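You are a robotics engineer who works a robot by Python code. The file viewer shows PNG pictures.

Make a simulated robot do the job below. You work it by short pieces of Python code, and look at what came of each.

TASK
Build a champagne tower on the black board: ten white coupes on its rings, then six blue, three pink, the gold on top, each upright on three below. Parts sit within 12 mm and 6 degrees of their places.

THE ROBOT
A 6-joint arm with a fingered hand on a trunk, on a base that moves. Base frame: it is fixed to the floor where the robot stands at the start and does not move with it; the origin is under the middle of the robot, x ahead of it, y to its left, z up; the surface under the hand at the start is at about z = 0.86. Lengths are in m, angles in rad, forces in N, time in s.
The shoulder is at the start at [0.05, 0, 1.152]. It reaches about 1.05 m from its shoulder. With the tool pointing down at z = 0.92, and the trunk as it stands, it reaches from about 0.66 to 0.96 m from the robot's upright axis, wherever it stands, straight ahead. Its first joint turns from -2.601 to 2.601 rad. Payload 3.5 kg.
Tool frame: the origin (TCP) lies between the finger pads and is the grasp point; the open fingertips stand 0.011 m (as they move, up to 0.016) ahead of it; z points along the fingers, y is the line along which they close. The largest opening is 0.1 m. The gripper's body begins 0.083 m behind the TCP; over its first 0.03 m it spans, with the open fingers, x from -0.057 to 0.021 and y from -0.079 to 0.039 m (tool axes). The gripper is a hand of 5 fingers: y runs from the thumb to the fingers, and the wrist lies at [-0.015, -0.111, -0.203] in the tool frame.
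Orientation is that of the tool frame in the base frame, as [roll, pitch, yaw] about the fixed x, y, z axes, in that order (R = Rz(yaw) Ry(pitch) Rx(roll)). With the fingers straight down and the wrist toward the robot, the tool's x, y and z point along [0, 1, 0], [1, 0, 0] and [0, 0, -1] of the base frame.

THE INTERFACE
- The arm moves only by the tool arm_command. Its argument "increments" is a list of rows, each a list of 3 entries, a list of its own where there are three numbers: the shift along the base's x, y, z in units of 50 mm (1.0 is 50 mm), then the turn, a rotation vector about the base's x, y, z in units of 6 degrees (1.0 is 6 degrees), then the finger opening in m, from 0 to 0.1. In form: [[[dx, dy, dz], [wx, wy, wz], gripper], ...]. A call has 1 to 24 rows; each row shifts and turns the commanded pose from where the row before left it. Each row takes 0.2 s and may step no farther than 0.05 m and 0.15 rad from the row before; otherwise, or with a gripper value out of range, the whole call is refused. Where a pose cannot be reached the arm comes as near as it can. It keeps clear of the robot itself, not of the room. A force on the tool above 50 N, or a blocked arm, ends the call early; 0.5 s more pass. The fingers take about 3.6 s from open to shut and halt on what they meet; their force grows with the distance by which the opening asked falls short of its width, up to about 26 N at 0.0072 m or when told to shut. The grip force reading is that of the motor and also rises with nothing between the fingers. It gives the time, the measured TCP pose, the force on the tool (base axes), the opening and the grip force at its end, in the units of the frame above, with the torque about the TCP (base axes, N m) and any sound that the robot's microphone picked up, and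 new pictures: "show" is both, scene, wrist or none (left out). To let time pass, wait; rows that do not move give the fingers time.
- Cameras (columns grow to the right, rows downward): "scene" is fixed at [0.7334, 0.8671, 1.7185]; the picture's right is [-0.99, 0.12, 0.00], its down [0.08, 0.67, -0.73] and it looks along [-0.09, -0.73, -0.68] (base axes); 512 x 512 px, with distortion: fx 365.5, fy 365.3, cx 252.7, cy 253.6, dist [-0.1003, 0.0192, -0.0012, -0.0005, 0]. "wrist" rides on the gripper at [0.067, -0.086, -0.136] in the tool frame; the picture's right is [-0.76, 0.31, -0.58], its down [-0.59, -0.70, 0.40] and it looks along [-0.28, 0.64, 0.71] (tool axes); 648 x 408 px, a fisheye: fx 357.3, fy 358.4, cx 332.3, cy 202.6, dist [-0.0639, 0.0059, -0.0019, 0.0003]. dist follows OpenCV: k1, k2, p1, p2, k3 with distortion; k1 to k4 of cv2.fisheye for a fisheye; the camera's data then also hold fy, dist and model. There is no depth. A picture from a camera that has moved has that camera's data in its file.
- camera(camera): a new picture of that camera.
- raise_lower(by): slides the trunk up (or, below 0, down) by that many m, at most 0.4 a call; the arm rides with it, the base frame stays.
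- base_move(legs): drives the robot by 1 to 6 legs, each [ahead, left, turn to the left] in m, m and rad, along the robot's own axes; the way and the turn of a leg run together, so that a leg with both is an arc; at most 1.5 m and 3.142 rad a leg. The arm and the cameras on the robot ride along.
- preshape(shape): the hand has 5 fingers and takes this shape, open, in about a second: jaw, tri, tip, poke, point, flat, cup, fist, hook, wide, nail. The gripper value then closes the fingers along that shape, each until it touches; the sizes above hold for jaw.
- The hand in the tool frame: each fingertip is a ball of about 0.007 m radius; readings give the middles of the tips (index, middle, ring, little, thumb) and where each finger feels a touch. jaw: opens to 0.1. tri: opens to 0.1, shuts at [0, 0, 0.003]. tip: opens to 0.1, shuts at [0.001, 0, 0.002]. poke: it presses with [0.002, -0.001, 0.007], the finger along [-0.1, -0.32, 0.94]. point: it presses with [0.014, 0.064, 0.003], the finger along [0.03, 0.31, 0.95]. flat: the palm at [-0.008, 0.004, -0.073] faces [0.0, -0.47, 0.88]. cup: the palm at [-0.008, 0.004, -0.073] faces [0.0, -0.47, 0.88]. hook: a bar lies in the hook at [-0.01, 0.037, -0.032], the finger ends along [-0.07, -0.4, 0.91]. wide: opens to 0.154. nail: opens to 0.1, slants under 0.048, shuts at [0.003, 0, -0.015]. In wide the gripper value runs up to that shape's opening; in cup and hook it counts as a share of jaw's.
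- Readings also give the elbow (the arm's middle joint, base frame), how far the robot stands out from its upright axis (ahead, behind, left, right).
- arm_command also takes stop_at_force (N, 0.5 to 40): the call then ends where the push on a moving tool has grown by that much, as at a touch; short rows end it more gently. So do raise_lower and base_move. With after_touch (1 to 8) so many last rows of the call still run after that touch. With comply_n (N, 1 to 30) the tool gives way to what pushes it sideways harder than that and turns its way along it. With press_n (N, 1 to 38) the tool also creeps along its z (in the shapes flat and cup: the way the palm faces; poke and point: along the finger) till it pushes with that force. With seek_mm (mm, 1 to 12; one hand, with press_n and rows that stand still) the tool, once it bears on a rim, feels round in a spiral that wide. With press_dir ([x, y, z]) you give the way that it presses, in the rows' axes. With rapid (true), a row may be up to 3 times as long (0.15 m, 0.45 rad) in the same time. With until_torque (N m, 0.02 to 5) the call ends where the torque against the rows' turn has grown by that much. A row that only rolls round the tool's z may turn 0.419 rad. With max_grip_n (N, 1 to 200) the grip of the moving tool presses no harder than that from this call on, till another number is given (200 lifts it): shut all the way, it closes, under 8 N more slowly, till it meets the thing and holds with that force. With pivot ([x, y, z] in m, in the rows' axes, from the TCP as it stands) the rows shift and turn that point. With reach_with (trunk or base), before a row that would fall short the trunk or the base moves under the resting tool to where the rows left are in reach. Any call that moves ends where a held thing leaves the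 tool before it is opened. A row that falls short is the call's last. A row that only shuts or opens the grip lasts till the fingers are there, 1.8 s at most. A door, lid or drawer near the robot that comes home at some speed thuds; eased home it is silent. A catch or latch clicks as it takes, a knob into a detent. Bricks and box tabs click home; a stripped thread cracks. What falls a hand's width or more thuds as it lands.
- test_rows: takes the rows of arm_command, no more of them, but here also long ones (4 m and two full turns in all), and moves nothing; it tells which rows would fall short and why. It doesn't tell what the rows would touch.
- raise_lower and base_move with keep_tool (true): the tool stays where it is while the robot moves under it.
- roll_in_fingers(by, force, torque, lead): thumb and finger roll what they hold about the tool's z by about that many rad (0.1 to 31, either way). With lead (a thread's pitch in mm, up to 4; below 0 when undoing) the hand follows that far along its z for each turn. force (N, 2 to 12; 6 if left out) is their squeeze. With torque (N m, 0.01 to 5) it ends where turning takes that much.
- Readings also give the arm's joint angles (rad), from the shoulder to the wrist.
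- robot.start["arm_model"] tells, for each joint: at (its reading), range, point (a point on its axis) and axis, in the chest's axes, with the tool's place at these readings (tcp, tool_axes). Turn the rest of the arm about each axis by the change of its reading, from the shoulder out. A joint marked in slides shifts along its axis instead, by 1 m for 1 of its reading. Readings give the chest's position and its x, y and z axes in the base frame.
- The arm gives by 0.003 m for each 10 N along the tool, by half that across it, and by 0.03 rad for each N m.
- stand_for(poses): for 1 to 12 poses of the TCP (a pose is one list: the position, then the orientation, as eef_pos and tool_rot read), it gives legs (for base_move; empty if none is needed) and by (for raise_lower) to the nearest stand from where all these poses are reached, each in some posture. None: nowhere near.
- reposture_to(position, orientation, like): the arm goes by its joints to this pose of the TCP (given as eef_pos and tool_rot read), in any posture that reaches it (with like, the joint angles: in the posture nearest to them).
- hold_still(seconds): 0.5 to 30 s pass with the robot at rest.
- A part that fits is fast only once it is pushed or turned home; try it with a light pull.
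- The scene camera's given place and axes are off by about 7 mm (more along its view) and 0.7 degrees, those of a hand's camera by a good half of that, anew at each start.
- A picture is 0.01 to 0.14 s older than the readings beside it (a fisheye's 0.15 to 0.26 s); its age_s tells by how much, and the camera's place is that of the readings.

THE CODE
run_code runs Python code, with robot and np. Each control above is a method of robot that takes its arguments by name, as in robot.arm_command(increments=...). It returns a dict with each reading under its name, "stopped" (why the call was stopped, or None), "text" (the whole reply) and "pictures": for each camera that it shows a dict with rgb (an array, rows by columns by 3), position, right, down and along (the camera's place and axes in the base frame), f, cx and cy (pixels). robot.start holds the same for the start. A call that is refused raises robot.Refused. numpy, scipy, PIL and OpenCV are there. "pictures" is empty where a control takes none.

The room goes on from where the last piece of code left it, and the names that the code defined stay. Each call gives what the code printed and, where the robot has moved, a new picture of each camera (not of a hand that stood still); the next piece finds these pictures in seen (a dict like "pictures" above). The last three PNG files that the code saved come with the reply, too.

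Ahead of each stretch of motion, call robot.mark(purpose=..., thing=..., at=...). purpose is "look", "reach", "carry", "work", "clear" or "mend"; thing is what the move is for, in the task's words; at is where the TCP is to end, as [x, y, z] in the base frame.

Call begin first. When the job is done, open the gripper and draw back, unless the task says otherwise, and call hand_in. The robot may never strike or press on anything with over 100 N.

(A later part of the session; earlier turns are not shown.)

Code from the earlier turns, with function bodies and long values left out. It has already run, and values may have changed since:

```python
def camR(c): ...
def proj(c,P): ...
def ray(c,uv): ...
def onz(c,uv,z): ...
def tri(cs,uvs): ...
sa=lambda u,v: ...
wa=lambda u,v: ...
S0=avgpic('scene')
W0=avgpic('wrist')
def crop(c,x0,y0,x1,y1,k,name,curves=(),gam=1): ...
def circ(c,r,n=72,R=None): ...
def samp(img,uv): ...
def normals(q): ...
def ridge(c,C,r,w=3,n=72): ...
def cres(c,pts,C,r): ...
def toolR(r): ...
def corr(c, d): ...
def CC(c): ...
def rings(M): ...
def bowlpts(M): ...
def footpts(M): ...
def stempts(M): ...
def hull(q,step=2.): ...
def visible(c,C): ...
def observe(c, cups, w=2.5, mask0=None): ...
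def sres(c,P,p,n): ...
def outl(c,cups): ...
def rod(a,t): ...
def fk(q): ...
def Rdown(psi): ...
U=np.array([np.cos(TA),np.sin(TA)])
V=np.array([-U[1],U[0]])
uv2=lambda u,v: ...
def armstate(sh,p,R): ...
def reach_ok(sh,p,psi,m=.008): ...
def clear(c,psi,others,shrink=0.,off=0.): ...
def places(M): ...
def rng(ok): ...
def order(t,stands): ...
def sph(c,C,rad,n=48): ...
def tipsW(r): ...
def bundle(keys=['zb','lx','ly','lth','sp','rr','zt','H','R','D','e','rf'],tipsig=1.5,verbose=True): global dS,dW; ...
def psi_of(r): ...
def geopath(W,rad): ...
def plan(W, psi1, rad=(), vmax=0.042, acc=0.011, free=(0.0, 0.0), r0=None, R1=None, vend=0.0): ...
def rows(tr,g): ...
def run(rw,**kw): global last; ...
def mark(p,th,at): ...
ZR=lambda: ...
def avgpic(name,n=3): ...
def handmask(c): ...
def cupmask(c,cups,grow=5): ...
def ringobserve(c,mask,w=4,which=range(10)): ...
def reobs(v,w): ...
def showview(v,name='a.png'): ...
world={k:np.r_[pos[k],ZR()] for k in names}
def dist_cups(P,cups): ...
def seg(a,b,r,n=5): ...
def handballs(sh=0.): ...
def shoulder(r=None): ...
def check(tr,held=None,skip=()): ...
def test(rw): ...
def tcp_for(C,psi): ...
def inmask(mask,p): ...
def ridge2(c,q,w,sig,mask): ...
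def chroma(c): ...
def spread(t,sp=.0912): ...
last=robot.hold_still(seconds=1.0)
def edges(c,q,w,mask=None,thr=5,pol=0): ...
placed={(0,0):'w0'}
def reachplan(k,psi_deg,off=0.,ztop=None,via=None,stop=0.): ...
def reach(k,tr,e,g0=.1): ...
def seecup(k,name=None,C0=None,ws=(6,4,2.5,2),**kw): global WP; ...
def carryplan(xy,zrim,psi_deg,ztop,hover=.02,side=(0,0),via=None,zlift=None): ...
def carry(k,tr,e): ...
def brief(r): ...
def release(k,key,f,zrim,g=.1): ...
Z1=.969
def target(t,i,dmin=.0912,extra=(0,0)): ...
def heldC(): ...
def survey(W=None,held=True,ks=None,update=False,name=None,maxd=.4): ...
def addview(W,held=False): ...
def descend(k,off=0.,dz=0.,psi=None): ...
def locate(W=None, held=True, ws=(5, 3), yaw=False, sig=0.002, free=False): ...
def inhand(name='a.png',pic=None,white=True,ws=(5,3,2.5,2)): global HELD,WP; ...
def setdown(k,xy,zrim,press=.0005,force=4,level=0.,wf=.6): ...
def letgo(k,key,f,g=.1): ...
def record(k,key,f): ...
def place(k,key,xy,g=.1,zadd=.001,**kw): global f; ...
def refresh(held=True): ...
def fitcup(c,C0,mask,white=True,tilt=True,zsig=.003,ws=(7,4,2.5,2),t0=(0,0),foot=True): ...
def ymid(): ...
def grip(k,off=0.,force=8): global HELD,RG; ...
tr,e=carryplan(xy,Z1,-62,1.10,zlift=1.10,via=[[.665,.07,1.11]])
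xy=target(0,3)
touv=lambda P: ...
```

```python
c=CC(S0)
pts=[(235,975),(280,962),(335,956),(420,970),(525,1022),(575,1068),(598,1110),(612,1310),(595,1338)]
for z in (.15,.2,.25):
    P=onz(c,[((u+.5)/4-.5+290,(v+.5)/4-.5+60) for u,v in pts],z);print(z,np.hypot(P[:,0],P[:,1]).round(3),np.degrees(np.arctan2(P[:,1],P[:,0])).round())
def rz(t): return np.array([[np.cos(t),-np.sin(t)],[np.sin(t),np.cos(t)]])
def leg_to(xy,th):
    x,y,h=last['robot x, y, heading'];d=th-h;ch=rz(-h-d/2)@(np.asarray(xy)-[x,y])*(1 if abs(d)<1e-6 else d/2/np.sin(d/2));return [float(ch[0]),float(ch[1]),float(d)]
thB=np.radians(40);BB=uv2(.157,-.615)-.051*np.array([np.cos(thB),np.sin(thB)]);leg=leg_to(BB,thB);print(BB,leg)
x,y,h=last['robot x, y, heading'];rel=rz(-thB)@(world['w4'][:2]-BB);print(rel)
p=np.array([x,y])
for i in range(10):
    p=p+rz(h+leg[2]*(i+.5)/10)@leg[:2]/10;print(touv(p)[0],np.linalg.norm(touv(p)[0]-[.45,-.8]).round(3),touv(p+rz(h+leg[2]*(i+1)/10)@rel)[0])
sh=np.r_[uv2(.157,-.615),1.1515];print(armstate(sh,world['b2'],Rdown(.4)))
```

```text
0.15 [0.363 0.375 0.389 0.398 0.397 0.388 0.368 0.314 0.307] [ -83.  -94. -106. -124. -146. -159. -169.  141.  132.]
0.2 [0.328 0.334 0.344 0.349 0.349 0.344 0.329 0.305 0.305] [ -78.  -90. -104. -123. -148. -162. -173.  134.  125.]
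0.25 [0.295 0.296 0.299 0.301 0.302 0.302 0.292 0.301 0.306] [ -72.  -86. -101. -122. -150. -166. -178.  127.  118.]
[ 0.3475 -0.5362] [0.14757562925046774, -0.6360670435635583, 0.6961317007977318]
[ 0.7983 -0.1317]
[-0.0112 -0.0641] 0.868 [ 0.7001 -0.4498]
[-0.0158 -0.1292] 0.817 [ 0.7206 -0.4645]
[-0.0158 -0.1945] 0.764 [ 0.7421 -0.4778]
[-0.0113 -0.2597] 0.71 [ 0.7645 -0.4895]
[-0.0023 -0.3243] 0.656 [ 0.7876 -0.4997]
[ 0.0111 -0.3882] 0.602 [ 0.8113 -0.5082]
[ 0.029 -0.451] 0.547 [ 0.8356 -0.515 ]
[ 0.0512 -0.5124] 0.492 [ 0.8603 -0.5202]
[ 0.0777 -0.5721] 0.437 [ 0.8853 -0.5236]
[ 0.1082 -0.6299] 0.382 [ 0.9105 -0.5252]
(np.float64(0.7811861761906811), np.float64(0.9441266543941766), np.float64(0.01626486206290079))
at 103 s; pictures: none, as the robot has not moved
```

```python
BB=uv2(.150,-.615)-.051*np.array([np.cos(thB),np.sin(thB)]);rel=rz(-thB)@(world['w4'][:2]-BB)
p=np.array(last['eef_pos']);e=np.r_[rel,1.045]
tr=plan([[p[0],p[1],1.04],e],np.radians(-25),[(.055,.06)],free=(.025,0));check(tr);rw=rows(tr,.1);assert test(rw)
mark('reach','white coupe',world['w4']-[0,0,.005]);run(rw)
last=robot.base_move(legs=[leg_to(BB,thB)]);brief(last);print(last['robot x, y, heading'],BB,touv(shoulder()))
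WP=avgpic('wrist');crop(WP,0,0,648,408,2,'a.png',outl(CC(WP),world.values()))
```

```text
rows 11 clear hand/bowl/foot/arm [0.0042 1.     1.     0.1621] at [0 0 0 0] L 0.501 0.663 bend 1.31
every row is in reach
t 105.1 pos [0.8063, -0.1353, 1.0444] rot [-3.141, 0.0, 1.141] F [-0.6, -0.4, -0.5] gap 0.099 grip 0.1 stopped  {}
t 108.8 pos [1.0467, -0.1242, 1.0431] rot [-3.141, 0.001, 1.837] F [0.5, -0.3, -0.5] gap 0.099 grip 0.0 stopped  {}
[0.3392, -0.5386, 0.693] [ 0.3411 -0.539 ] [[ 0.1501 -0.6137]]
at 109 s; pictures: scene, wrist, a.png
```

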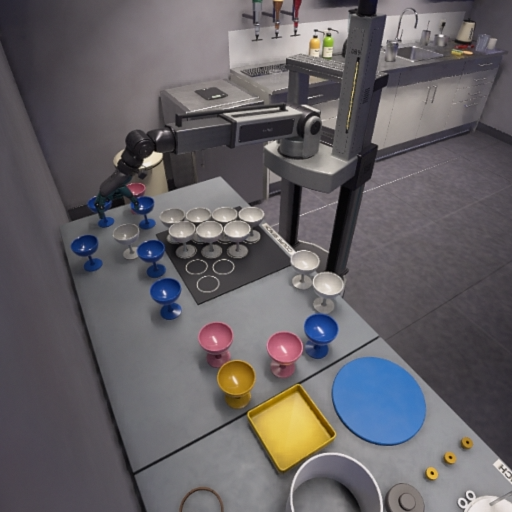

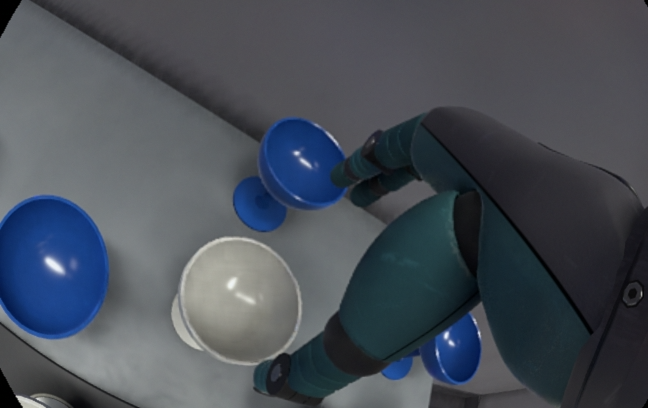

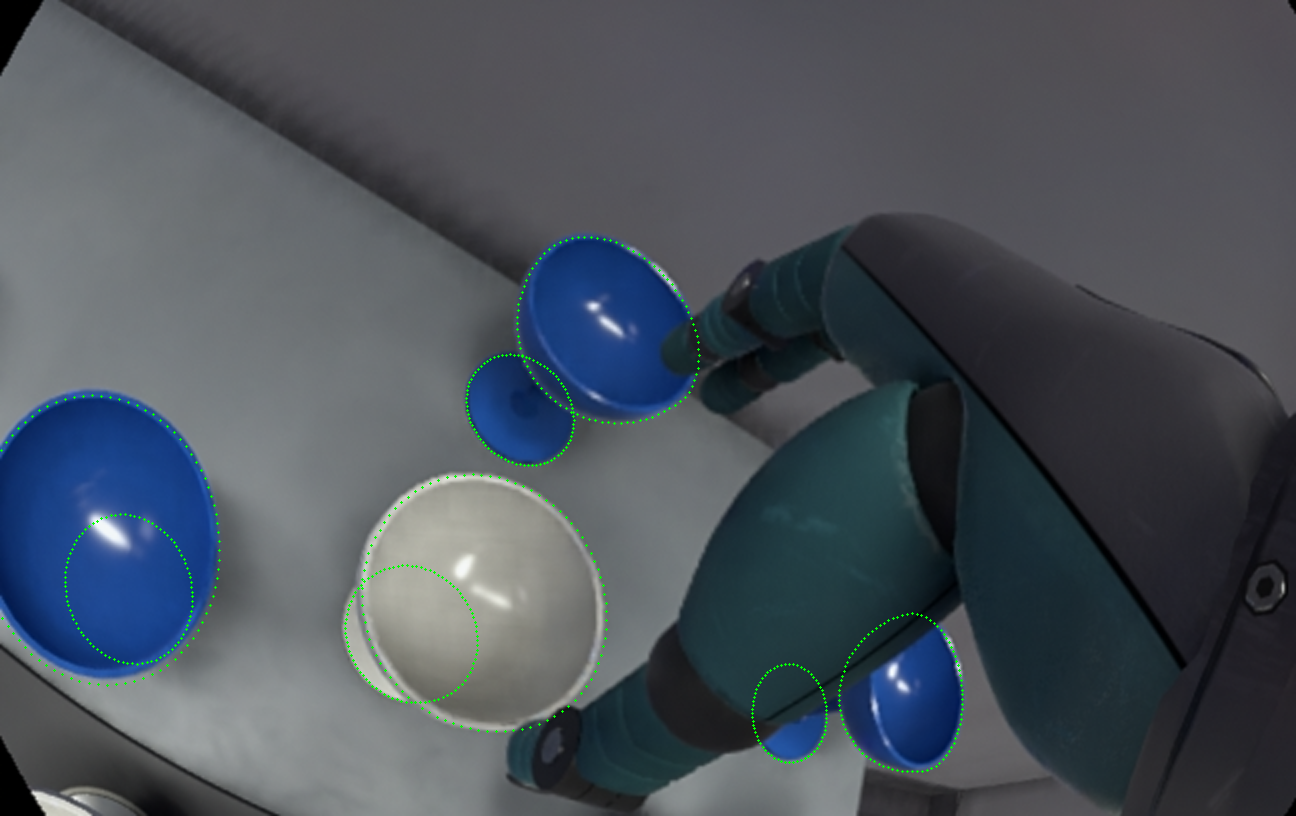

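```python
o=survey(held=False)
for k in o: world[k][:2]=(world[k][:2]+o[k]['C'][:2])/2
descend('w4',psi=12);grip('w4')
xy=target(0,7,extra=(.001,0));tr,e=carryplan(xy,Z1,-3,1.105);f=carry('w4',tr,e);refresh()
```

```text
w4 diff mm [-0.7  1.3  0.2] (0, 27, 97) 0.24 [0.2 0.1 0.5]
  b2 diff mm [0.8 1.  0.4] (54, 61, 0) 0.2 [0.5 0.2 0.6]
  b3 diff mm [ 0.8  1.9 -0.4] (68, 0, 0) 0.13 [0.1 0.1 0.5]
rows 9 clear hand/bowl/foot/arm [0.004  1.     1.     0.1405] at [8 0 0 8] L 0.655 0.664 bend 1.09
t 111.0 pos [1.0426, -0.1241, 0.9572] rot [3.14, 0.0, 1.783] F [-0.7, 0.6, 0.7] gap 0.099 grip 0.0 stopped  {}
err [-0.0005 -0.0007  0.0009]
see w4 [ 1.0443 -0.1237  0.9611] foot [ 1.0443 -0.1237  0.8629] tilt [-0. -0.] in tool [ 0.      0.0018 -0.0039] (17, 45, 50) 0.29
t 112.5 pos [1.0426, -0.1241, 0.9573] rot [3.14, 0.0, 1.783] F [-0.6, 0.4, -0.5] gap 0.0847 grip 7.6 stopped  {'mean force': [-0.11, -0.08, -0.13], 'touch': [[0.0082, 0.0432, -0.0019], [-0.0069, 0.0433, 0.0034], None, None, [0.0017, -0.0429, 0.0025]]}
held: rim [ 1.0444 -0.1231  0.9619] foot [ 1.0443 -0.1229  0.8637] tilt deg [ 0.05 -0.12] in tool [ 0.0006  0.002  -0.0046] [-0.13  0.11] n (18, 46, 50) rms 0.26 sdz 0.0006
[[0.0087, 0.0491, 0.0025], [-0.009, 0.0482, 0.0042], [-0.0231, -0.0178, -0.0457], [-0.0309, -0.0169, -0.0547], [0.0007, -0.049, 0.0028]]
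target [ 0.8176 -0.016 ] off place [0.0015 0.0036]
rows 17 clear hand/bowl/foot/arm [0.0249 0.0087 0.0129 0.1428] at [16 16 12  0] L 0.58 0.663 bend 1.43
every row is in reach
t 116.3 pos [0.8147, -0.0158, 0.9836] rot [3.14, -0.002, 1.511] F [-0.5, -0.7, -0.9] gap 0.0852 grip 7.9 stopped  {'touch': [[0.0081, 0.0429, -0.0022], [-0.0063, 0.0425, 0.0045], None, None, [0.0004, -0.0426, 0.003]]}
err [-0.0009  0.0007 -0.0008] [ 0.0019 -0.0017 -0.0074]
[[0.0087, 0.0491, 0.0025], [-0.009, 0.0482, 0.0042], [-0.0224, -0.0189, -0.0549], [-0.0317, -0.0175, -0.0626], [0.0002, -0.0491, 0.0019]]
held: rim [ 0.816  -0.016   0.9881] foot [ 0.8156 -0.0163  0.8899] tilt deg [0.23 0.18] in tool [-0.0001  0.0013 -0.0045] [0.31 0.31] n (6, 44, 50) rms 0.25 sdz 0.0006
locate mm [ 0.8 -0.6  1.2 -0. ] rings 3 cups 0 n 131 rms 0.13
at 116 s; pictures: scene, wrist, a.png, b.png
```

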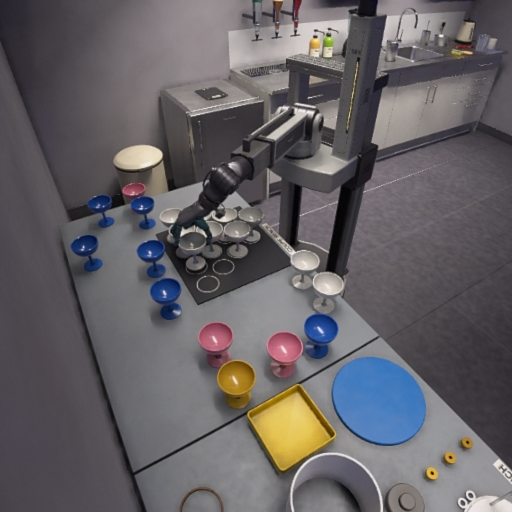

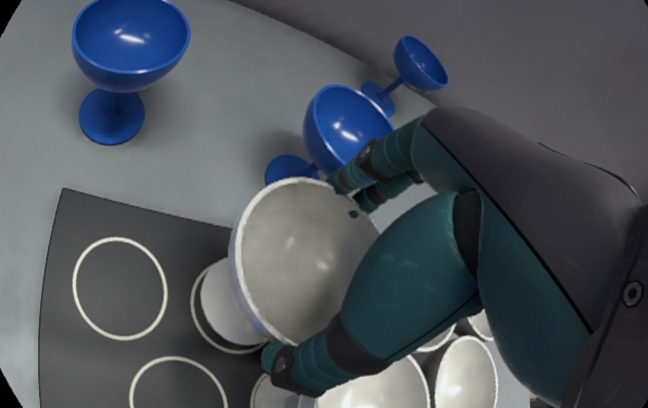

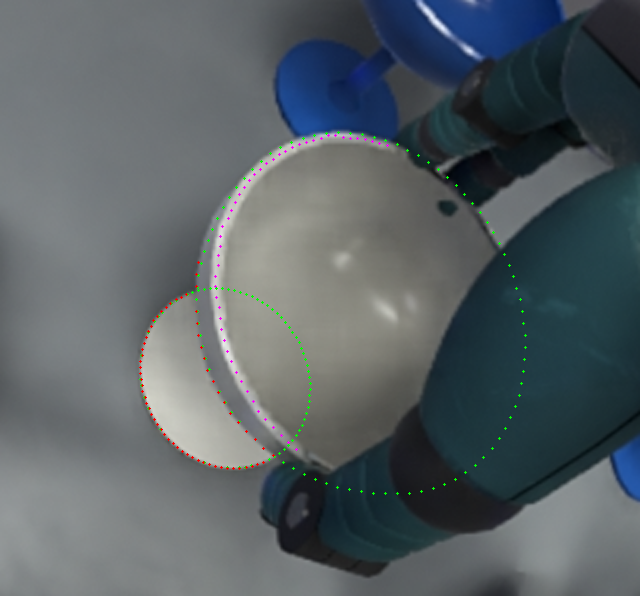

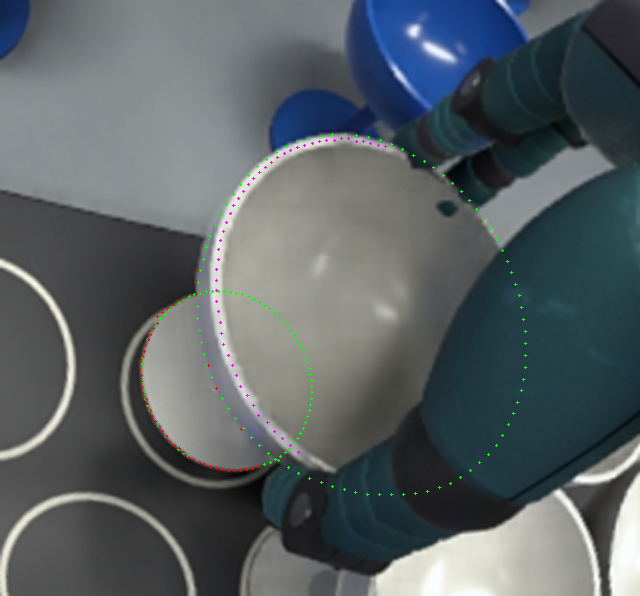

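```python
xy=target(0,7,dmin=.0906,extra=(.001,0));place('w4',(0,7),xy,zadd=.0015)
for k in placed.values(): print(k,world[k])
nb=[world[k] for k in ('w4','w5','w6')]
for out in (0,.001,.002):
  xy=target(0,8,extra=out*V)
  for off in (-.004,-.006,-.008,-.01):
    best=max((min(clear(xy,np.radians(a),nb,sh,off) for sh in (.007,.0025)),a) for a in range(10,45))
    print(out,off,best,clear(xy,np.radians(best[1]),nb,.007,off),clear(xy,np.radians(best[1]),nb,0,off))
```

```text
target [ 0.8175 -0.0167] off place [0.0014 0.003 ]
locate mm [ 0.8 -0.6  1.2 -0. ] rings 3 cups 0 n 131 rms 0.13
rows 7 clear hand/bowl/foot/arm [0.0127 0.0037 0.0253 0.1435] at [6 6 5 6] L 0.58 0.58 bend 1.31
t 118.3 pos [0.8158, -0.0171, 0.9647] rot [3.138, -0.002, 1.511] F [-0.1, -1.4, 2.4] gap 0.0836 grip 7.5 stopped  {'mean force': [0.13, -0.69, 1.56], 'touch': [[0.0081, 0.0427, -0.0019], [-0.0068, 0.0432, 0.0041], None, None, [0.0023, -0.0427, 0.003]]}
aim [ 0.8167 -0.0161] err [ 0.0001 -0.0013  0.001 ] rot err [-0.0001 -0.002  -0.    ]
held: rim [ 0.8162 -0.0152  0.97  ] foot [ 0.8161 -0.0145  0.8717] tilt deg [ 0.04 -0.38] in tool [ 0.002   0.0003 -0.0053] [-0.26  0.27] n (6, 42, 50) rms 0.31 sdz 0.0007
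locate mm [ 0.8 -0.8 -0.1  0.1] rings 2 cups 0 n 110 rms 0.17
true rim [ 0.817  -0.016   0.9699] foot [ 0.8169 -0.0153  0.8717]
t 120.0 pos [0.8161, -0.0161, 0.9654] rot [3.14, -0.002, 1.511] F [0.5, 0.6, 0.1] gap 0.0997 grip 0.0 stopped  {'mean force': [0.06, -0.2, 0.44]}
see w4 [ 0.8166 -0.0155  0.9693] foot [ 0.8166 -0.0155  0.8711] tilt [-0. -0.] in tool [ 0.0006  0.0005 -0.0039] (11, 45, 50) 0.32
locate mm [ 0.5 -0.4  0.5  0.1] rings 2 cups 0 n 110 rms 0.15
rim z 0.9698
off place [0.001  0.0037] {'w1': 0.0913, 'w5': 0.0909}
w0 [ 0.8879 -0.1832  0.9678]
w1 [ 0.8519 -0.1004  0.9678]
w2 [ 0.7968 -0.175   0.9678]
w5 [ 0.7619 -0.0882  0.9678]
w3 [ 0.7062 -0.1653  0.9678]
w6 [ 0.6709 -0.0785  0.9678]
w9 [ 0.6145 -0.1539  0.9678]
w4 [ 0.8172 -0.016   0.9678]
target [ 0.7253 -0.0047] off place [-0.0017  0.004 ]
0 -0.004 (np.float64(0.00044397120077841606), 27) 0.0024935105094590904 -0.0005583447768955085
0 -0.006 (np.float64(0.002264576099176255), 27) 0.00424722124152814 0.0012968345252484387
0 -0.008 (np.float64(0.004097510215304884), 27) 0.006017007703536727 0.003162228594371104
0 -0.01 (np.float64(0.005941593302743159), 27) 0.007801430625116623 0.0050368263516807135
target [ 0.7253 -0.0047] off place [-0.0017  0.004 ]
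0.001 -0.004 (np.float64(0.0004737596103200417), 27) 0.002521261351732182 -0.0005274363098931936
0.001 -0.006 (np.float64(0.0022947651830807075), 27) 0.004275458322667416 0.0013280921689724848
0.001 -0.008 (np.float64(0.0041280669642065615), 27) 0.006045693359060904 0.0031938058219110263
0.001 -0.01 (np.float64(0.005972488263913771), 27) 0.007830530903123759 0.005068696894628619
target [ 0.7253 -0.0047] off place [-0.0017  0.0041]
0.002 -0.004 (np.float64(0.0005081207240777291), 28) 0.0030150414248016066 -0.0007655322183733257
0.002 -0.006 (np.float64(0.0023250504667818445), 27) 0.0043038051632072125 0.0013594377729555449
0.002 -0.008 (np.float64(0.004158716699985382), 27) 0.006074485300615676 0.0032254680072320505
0.002 -0.01 (np.float64(0.006003473213596837), 27) 0.007859734202306103 0.005100649603588442
at 120 s; pictures: scene, wrist, b.png, c.png
```

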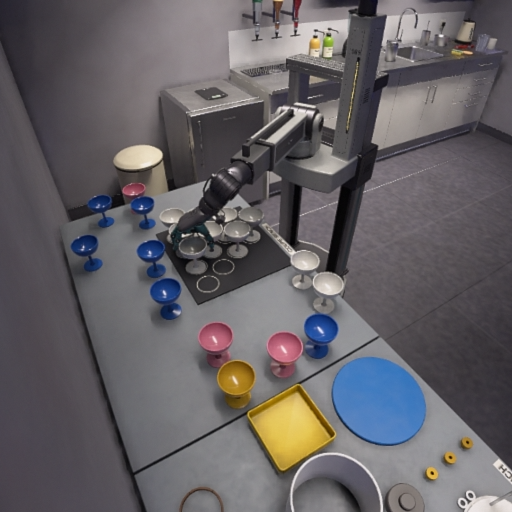

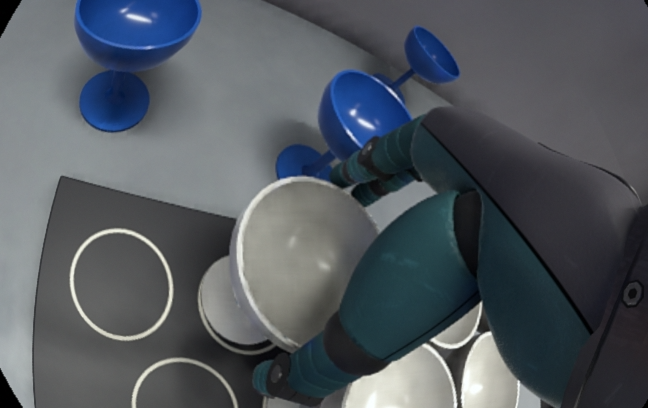

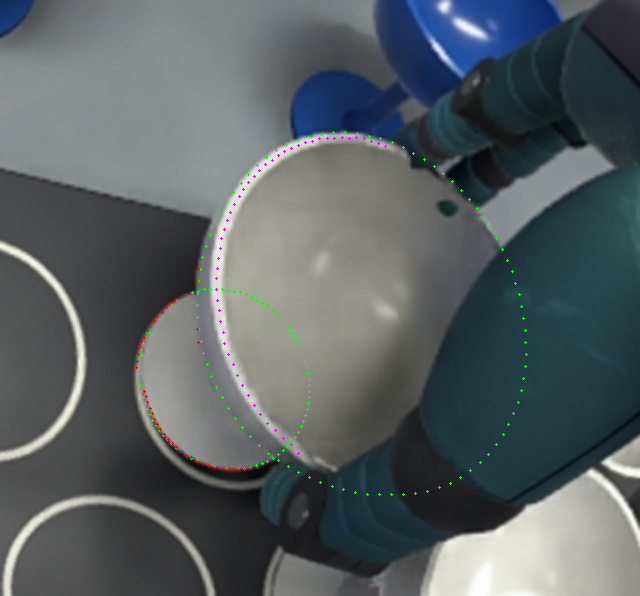

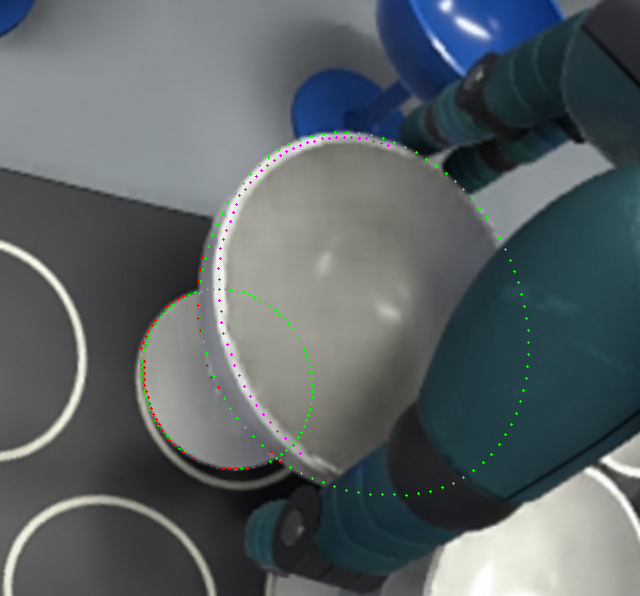

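```python
tr,e=reachplan('w7',27,off=-.007);reach('w7',tr,e);grip('w7',off=-.007)
xy=target(0,8,dmin=.091);tr,e=carryplan(xy,Z1,27,1.04,zlift=1.045,side=.002*V);f=carry('w7',tr,e);refresh()
```

```text
rows 17 clear hand/bowl/foot/arm [0.0033 1.     1.     0.1456] at [0 0 0 0] L 0.527 0.58 bend 1.41
rows 17 clear hand/bowl/foot/arm [0.0033 1.     1.     0.1456] at [0 0 0 0] L 0.527 0.58 bend 1.41
every row is in reach
t 123.9 pos [0.4751, 0.094, 0.955] rot [-3.139, 0.001, 2.046] F [0.8, 0.0, 0.1] gap 0.0998 grip 0.1 stopped  {}
err [-0.0002  0.0009 -0.0013] [-0.0021  0.0019  0.004 ]
see w7 [0.4795 0.0881 0.9614] foot [0.4795 0.0881 0.8631] tilt [-0. -0.] in tool [-0.0073  0.0012 -0.0064] (18, 45, 46) 0.28
t 126.0 pos [0.4748, 0.094, 0.9553] rot [-3.139, 0.001, 2.046] F [0.0, 0.1, 1.3] gap 0.0834 grip 7.9 stopped  {'mean force': [0.07, 0.07, 0.12], 'touch': [[0.0075, 0.0414, -0.0049], [-0.0083, 0.0415, 0.0042], None, None, [-0.0002, -0.0425, 0.0037]]}
held: rim [0.479  0.0877 0.9619] foot [0.4794 0.0878 0.8637] tilt deg [-0.27 -0.1 ] in tool [-0.0075  0.0008 -0.0066] [-0.02 -0.43] n (17, 42, 42) rms 0.25 sdz 0.001
[[0.0089, 0.0476, 0.0022], [-0.0087, 0.0473, 0.0034], [-0.0233, -0.0177, -0.0457], [-0.0319, -0.0174, -0.0539], [0.0001, -0.0483, 0.0033]]
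target [ 0.7254 -0.0049] off place [-0.0017  0.0038]
rows 16 clear hand/bowl/foot/arm [0.0099 0.0102 0.0193 0.1591] at [15 15 11 15] L 0.51 0.541 bend 1.43
every row is in reach
t 129.6 pos [0.7216, 0.0031, 0.9817] rot [3.141, 0.002, 2.04] F [0.0, -0.2, 0.0] gap 0.0799 grip 7.6 stopped  {'touch': [[0.0066, 0.04, -0.0046], [-0.0072, 0.0416, 0.0039], None, None, [-0.0006, -0.044, 0.0031]]}
err [ 0.0011 -0.0002 -0.0007] [-0.0015 -0.0014 -0.002 ]
[[0.0092, 0.0462, 0.0031], [-0.0087, 0.0452, 0.004], [-0.023, -0.0193, -0.0549], [-0.0318, -0.0172, -0.0631], [0.0001, -0.0483, 0.0033]]
held: rim [ 0.7231 -0.0037  0.9873] foot [ 0.7232 -0.0044  0.8891] tilt deg [-0.07  0.41] in tool [-0.0068 -0.0018 -0.0056] [0.28 0.16] n (18, 42, 42) rms 0.3 sdz 0.0009
locate mm [ 1.   0.2  1.2 -0. ] rings 1 cups 0 n 46 rms 0.16
at 130 s; pictures: scene, wrist, a.png, b.png
```

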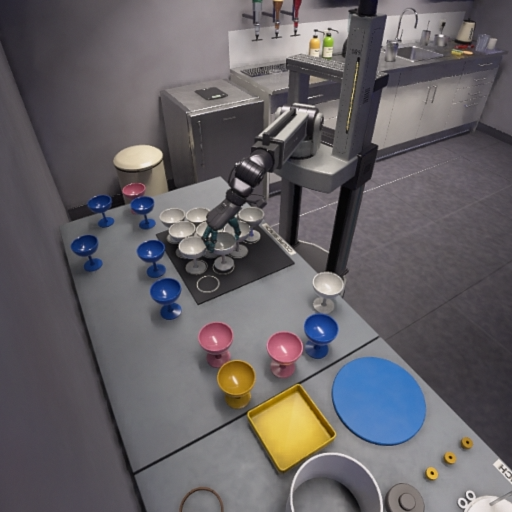

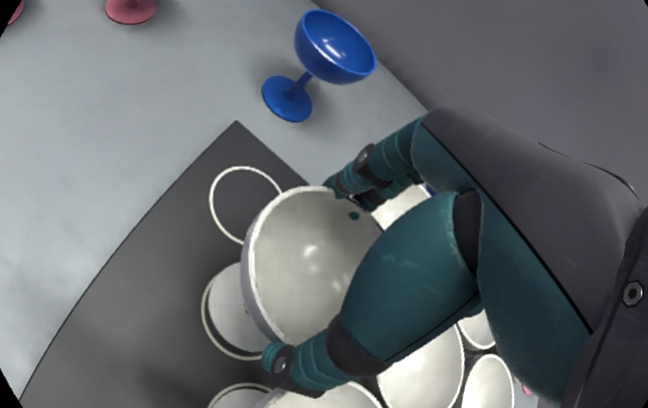

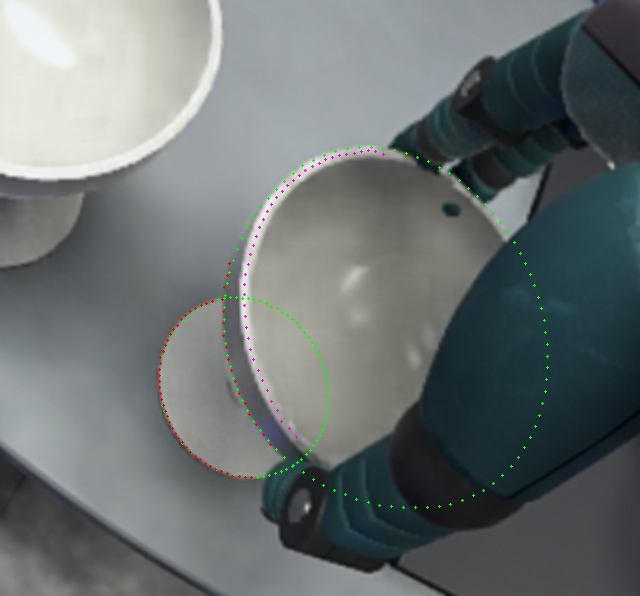

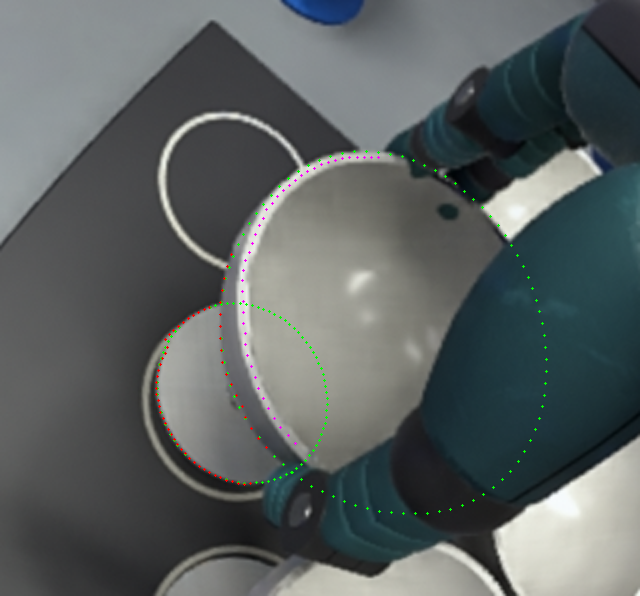

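```python
place('w7',(0,8),xy,zadd=.0018,g=.096);print(last['fingertips'],last.get('touch'))
tr,e=reachplan('w8',35)
```

```text
locate mm [ 1.   0.2  1.2 -0. ] rings 1 cups 0 n 46 rms 0.16
rows 7 clear hand/bowl/foot/arm [0.0045 0.0041 0.0256 0.1447] at [3 6 5 6] L 0.51 0.511 bend 1.11
t 131.6 pos [0.7223, 0.0002, 0.9646] rot [3.139, 0.002, 2.04] F [0.3, -0.6, 0.7] gap 0.0799 grip 8.1 stopped  {'mean force': [0.09, -0.31, 0.11], 'touch': [[0.0073, 0.0385, -0.0035], [-0.0085, 0.0421, 0.0038], None, None, [-0.0012, -0.0433, 0.0021]]}
aim [ 0.7244 -0.0051] err [-0.0006 -0.0019  0.0017] rot err [ 0.0009 -0.0018  0.    ]
held: rim [ 0.7233 -0.0063  0.9692] foot [ 0.7225 -0.0054  0.871 ] tilt deg [ 0.44 -0.53] in tool [-0.0063 -0.0021 -0.0046] [-0.79  0.3 ] n (16, 41, 42) rms 0.33 sdz 0.0009
locate mm [ 0.8  0.4  0.1 -0. ] rings 1 cups 0 n 47 rms 0.13
true rim [ 0.7241 -0.006   0.9694] foot [ 0.7233 -0.005   0.8712]
t 133.1 pos [0.7223, 0.0002, 0.9644] rot [3.141, 0.002, 2.04] F [0.5, 0.9, 0.2] gap 0.0966 grip 0.1 stopped  {'mean force': [-0.19, 0.03, 0.13]}
see w7 [ 0.724  -0.0065  0.9682] foot [ 0.724  -0.0065  0.8699] tilt [-0. -0.] in tool [-0.0068 -0.0015 -0.0038] (16, 42, 45) 0.39
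locate mm [ 0.8  0.4  0.1 -0. ] rings 1 cups 0 n 47 rms 0.12
rim z 0.9683
off place [-0.0022  0.0026] {'w5': 0.09, 'w6': 0.0902, 'w4': 0.0929}
[[0.0091, 0.0538, 0.0013], [-0.0087, 0.0549, 0.004], [-0.0246, -0.018, -0.0428], [-0.0334, -0.0172, -0.0516], [-0.0001, -0.056, 0.0032]] None
rows 16 clear hand/bowl/foot/arm [0.0005 1.     1.     0.1473] at [0 0 0 0] L 0.509 0.621 bend 1.33
rows 16 clear hand/bowl/foot/arm [0.0005 1.     1.     0.1473] at [0 0 0 0] L 0.509 0.621 bend 1.33
at 133 s; pictures: scene, wrist, b.png, c.png
```

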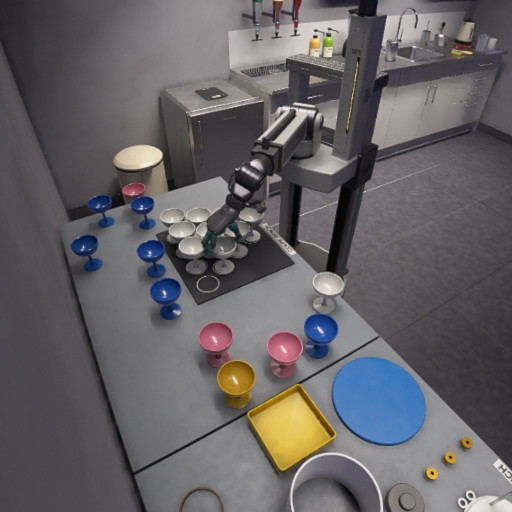

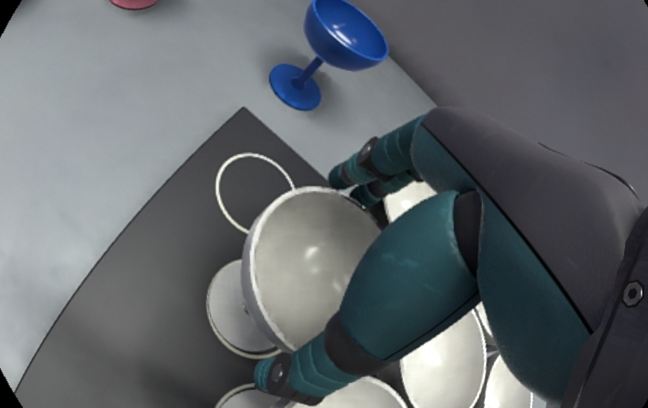

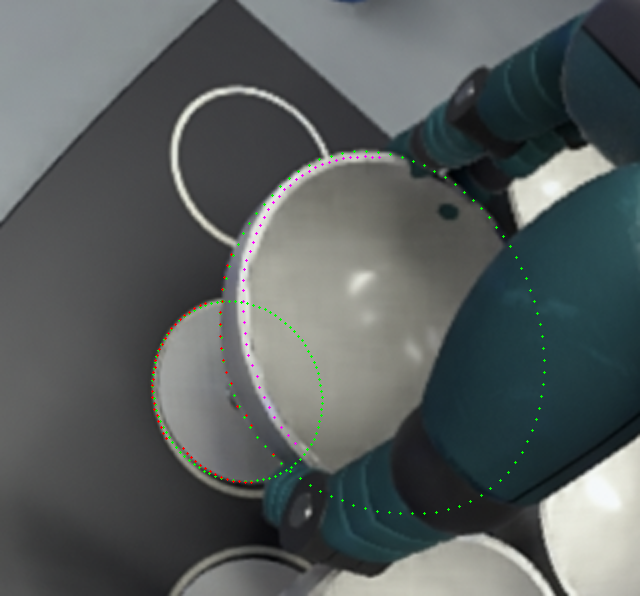

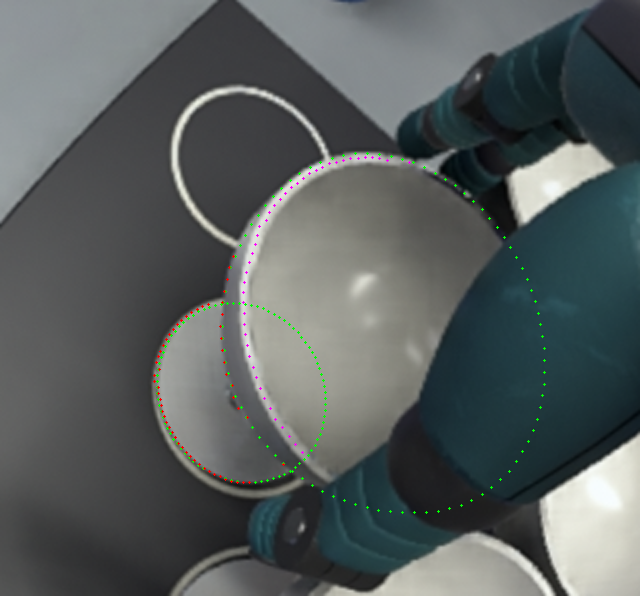

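```python
def reachplan(k,psi_deg,off=0.,ztop=None,via=None,stop=0.,lean=(0,0),zend=None):
    psi=np.radians(psi_deg);e=world[k]-Rdown(psi)@np.array([off,.0003,-.005]);p=np.array(last['eef_pos'])
    zt=ztop or max(p[2],e[2])+.065
    W_=[[p[0]+lean[0],p[1]+lean[1],zt]]+(via or [])+[[e[0],e[1],zend or max(e[2]+.065,zt if via is None else 0)],e+[0,0,stop]]
    rad=[(zt-p[2]-.02,.05)]+[(.08,.08)]*len(via or [])+[(.06,min(.08,W_[-2][2]-e[2]-.03))]
    tr=plan(W_,psi,rad,free=(.025,.035-stop if stop<.03 else 0));o=check(tr,skip=[k]);print('  hand clear by row',(o[2::3,0]*1000).round());check(tr)
    return tr,e
tr,e=reachplan('w8',30,off=-.002,lean=.008*V);reach('w8',tr,e,g0=.096);grip('w8',off=-.002)
xy=target(0,9,dmin=.091);tr,e=carryplan(xy,Z1,0,1.04,zlift=1.045,via=[[.62,.17,1.045]]);f=carry('w8',tr,e);refresh()
```

```text
rows 16 clear hand/bowl/foot/arm [0.0007 1.     1.     0.1472] at [0 0 0 0] L 0.509 0.63 bend 1.38
  hand clear by row [  1.  10.  32.  47.  53.  68.  96. 128. 155. 125. 103.  85.  70.  63.  62.  62.]
rows 16 clear hand/bowl/foot/arm [0.0007 1.     1.     0.1472] at [0 0 0 0] L 0.509 0.63 bend 1.38
every row is in reach
t 137.3 pos [0.4342, 0.194, 0.9554] rot [3.138, 0.0, 2.095] F [0.3, 0.3, 0.3] gap 0.0999 grip 0.2 stopped  {}
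err [ 0.0003  0.0029 -0.0009] [ 0.0018 -0.0031  0.0006]
see w8 [0.4361 0.1898 0.9612] foot [0.4361 0.1898 0.863 ] tilt [-0. -0.] in tool [-0.0046 -0.0004 -0.0058] (16, 47, 47) 0.26
t 139.2 pos [0.4344, 0.194, 0.9557] rot [3.136, 0.0, 2.095] F [1.2, -0.4, 0.9] gap 0.0813 grip 8.2 stopped  {'mean force': [0.11, 0.09, 0.1], 'touch': [[0.0064, 0.0409, -0.0041], [-0.0082, 0.0416, 0.0039], None, None, [-0.0005, -0.0443, 0.0031]]}
held: rim [0.4358 0.1898 0.9611] foot [0.4361 0.1901 0.8628] tilt deg [-0.17 -0.2 ] in tool [-0.0043 -0.0009 -0.0054] [-0.09  0.08] n (14, 44, 46) rms 0.23 sdz 0.0007
[[0.009, 0.0473, 0.0021], [-0.0094, 0.0466, 0.0034], [-0.0239, -0.0175, -0.0475], [-0.0316, -0.0172, -0.057], [0.0003, -0.0493, 0.0028]]
target [0.7805 0.0672] off place [-0.0005  0.0043]
rows 19 clear hand/bowl/foot/arm [0.0279 0.0087 0.0234 0.1557] at [18 18 14 18] L 0.63 0.647 bend 1.45
every row is in reach
t 143.5 pos [0.7811, 0.0694, 0.984] rot [-3.136, -0.003, 1.573] F [0.0, 0.2, 0.8] gap 0.0809 grip 8.0 stopped  {'touch': [[0.0071, 0.042, -0.0043], [-0.0077, 0.0408, 0.0042], None, None, [0.0004, -0.0431, 0.0032]]}
err [-0.0003 -0.0022  0.0004] [0.003  0.0056 0.0022]
[[0.009, 0.0473, 0.0021], [-0.0081, 0.0457, 0.0039], [-0.0236, -0.0196, -0.0544], [-0.0322, -0.0182, -0.0627], [0.0003, -0.0493, 0.0028]]
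held: rim [0.7801 0.0686 0.9902] foot [0.7789 0.0659 0.892 ] tilt deg [0.75 1.6 ] in tool [-0.0008 -0.001  -0.0062] [1.77 0.43] n (5, 41, 48) rms 0.26 sdz 0.0007
locate mm [1.1 0.1 0.2 0. ] rings 1 cups 0 n 18 rms 0.15
at 144 s; pictures: scene, wrist, a.png, b.png
```

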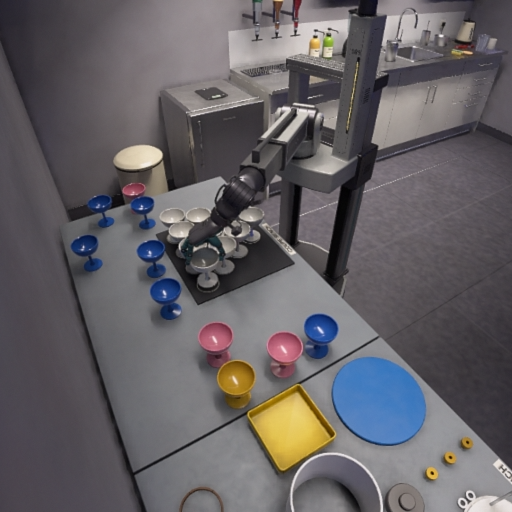

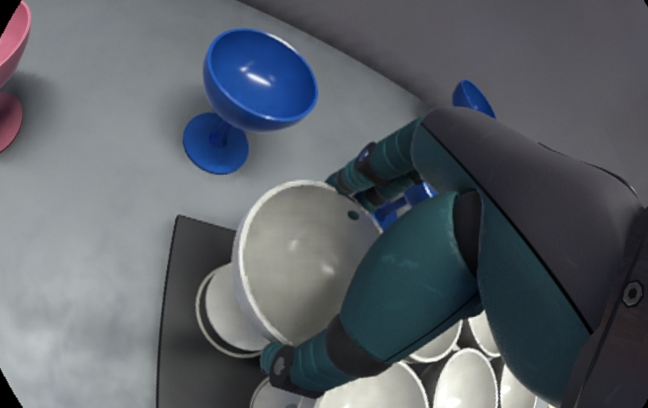

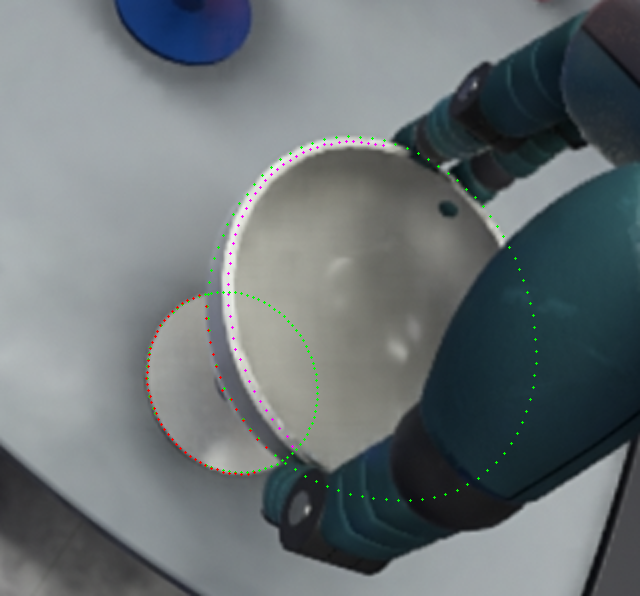

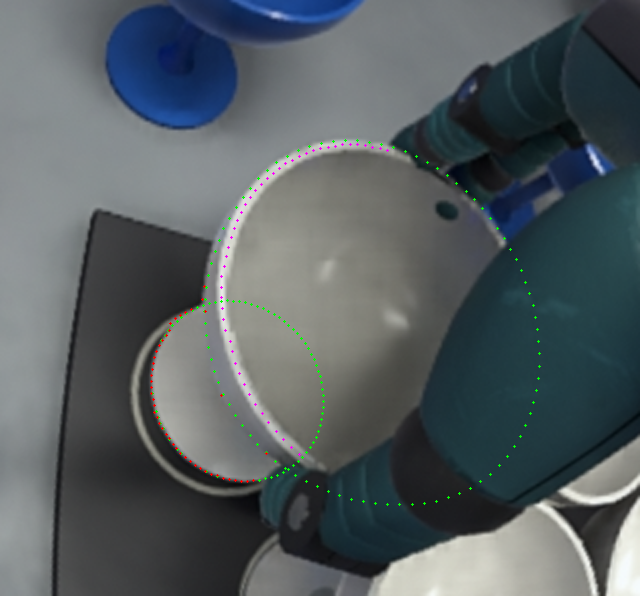

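```python
o=survey(ks=['b4']);world['b4'][:2]=(world['b4'][:2]+o['b4']['C'][:2])/2
place('w8',(0,9),xy,zadd=.0018,wf=.8)
tr,e=reachplan('b3',20,off=-.001);reach('b3',tr,e);grip('b3',off=-.001)
S=avgpic('scene');crop(S,130,175,290,290,7,'b.png',[proj(CC(S),circ(world[k],.0435,40)) for k in placed.values()])
```

```text
b4 diff mm [-0.4  0.8 -0.3] (66, 72, 0) 0.24 [0.4 0.1 0.4]
locate mm [1.1 0.1 0.2 0. ] rings 1 cups 0 n 18 rms 0.15
rows 8 clear hand/bowl/foot/arm [0.0135 0.0059 0.0273 0.1433] at [7 7 6 7] L 0.631 0.631 bend 1.34
t 145.7 pos [0.7811, 0.0703, 0.9633] rot [-3.138, -0.003, 1.573] F [0.4, -0.6, 2.3] gap 0.0809 grip 7.9 stopped  {'mean force': [-0.16, -0.53, 2.41], 'touch': [[0.007, 0.0424, -0.0053], [-0.0081, 0.0413, 0.0044], None, None, [-0.0015, -0.0429, 0.0027]]}
aim [0.7795 0.0671] err [-0.0003  0.0002  0.0005] rot err [ 0.    -0.002 -0.   ]
held: rim [0.7797 0.0692 0.9705] foot [0.7791 0.0665 0.8723] tilt deg [0.37 1.53] in tool [-0.0011 -0.0014 -0.0072] [1.7  0.17] n (6, 33, 46) rms 0.26 sdz 0.0008
locate mm [0. 0. 0. 0.] rings 0 cups 0 n 4 rms 0.0
true rim [0.7797 0.0692 0.9705] foot [0.7791 0.0665 0.8723]
t 147.4 pos [0.7816, 0.0705, 0.9635] rot [-3.136, -0.003, 1.575] F [0.2, -0.6, -0.8] gap 0.0995 grip 0.0 stopped  {'mean force': [-0.13, -0.06, 0.55]}
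see w8 [0.7789 0.0671 0.9693] foot [0.7789 0.0671 0.8711] tilt [-0.  0.] in tool [-0.0034 -0.0028 -0.0058] (13, 44, 47) 0.35
locate mm [0. 0. 0. 0.] rings 0 cups 0 n 4 rms 0.0
rim z 0.9693
off place [-0.0022  0.0041] {'w4': 0.0914, 'w7': 0.091}
rows 13 clear hand/bowl/foot/arm [0.003  1.     1.     0.1392] at [ 0  0  0 12] L 0.627 0.639 bend 1.36
  hand clear by row [ 3.  8. 28. 43. 49. 49. 49. 46. 42. 27. 21. 20. 20.]
rows 13 clear hand/bowl/foot/arm [0.003  1.     1.     0.1392] at [ 0  0  0 12] L 0.627 0.639 bend 1.36
every row is in reach
t 150.4 pos [0.951, -0.0236, 0.9548] rot [-3.14, -0.003, 1.914] F [-0.3, 0.7, 0.8] gap 0.0995 grip 0.0 stopped  {}
err [ 0.0001 -0.0001 -0.0015] [ 0.0023  0.0025 -0.0059]
see b3 [ 0.9526 -0.0256  0.9637] foot [ 0.9526 -0.0256  0.8655] tilt [0. 0.] in tool [-0.0024  0.0008 -0.0089] (25, 23, 0) 0.47
t 153.0 pos [0.951, -0.0239, 0.9543] rot [-3.14, -0.003, 1.914] F [0.5, 0.4, 1.6] gap 0.0828 grip 8.4 stopped  {'mean force': [0.03, 0.0, 0.23], 'touch': [[0.0084, 0.0405, -0.0045], [-0.0066, 0.0423, 0.0035], None, None, [0.0018, -0.0439, 0.003]]}
held: rim [ 0.9551 -0.0228  0.9618] foot [ 0.9495 -0.0231  0.8637] tilt deg [3.29 0.18] in tool [-0.0004  0.0042 -0.0075] [-0.77  3.06] n (31, 46, 0) rms 0.33 sdz 0.0017
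[[0.0082, 0.048, 0.002], [-0.0093, 0.0471, 0.0037], [-0.0225, -0.0195, -0.0518], [-0.0311, -0.0186, -0.0617], [0.0002, -0.0488, 0.0019]]
at 153 s; pictures: scene, wrist, c.png, a.png, b.png
```

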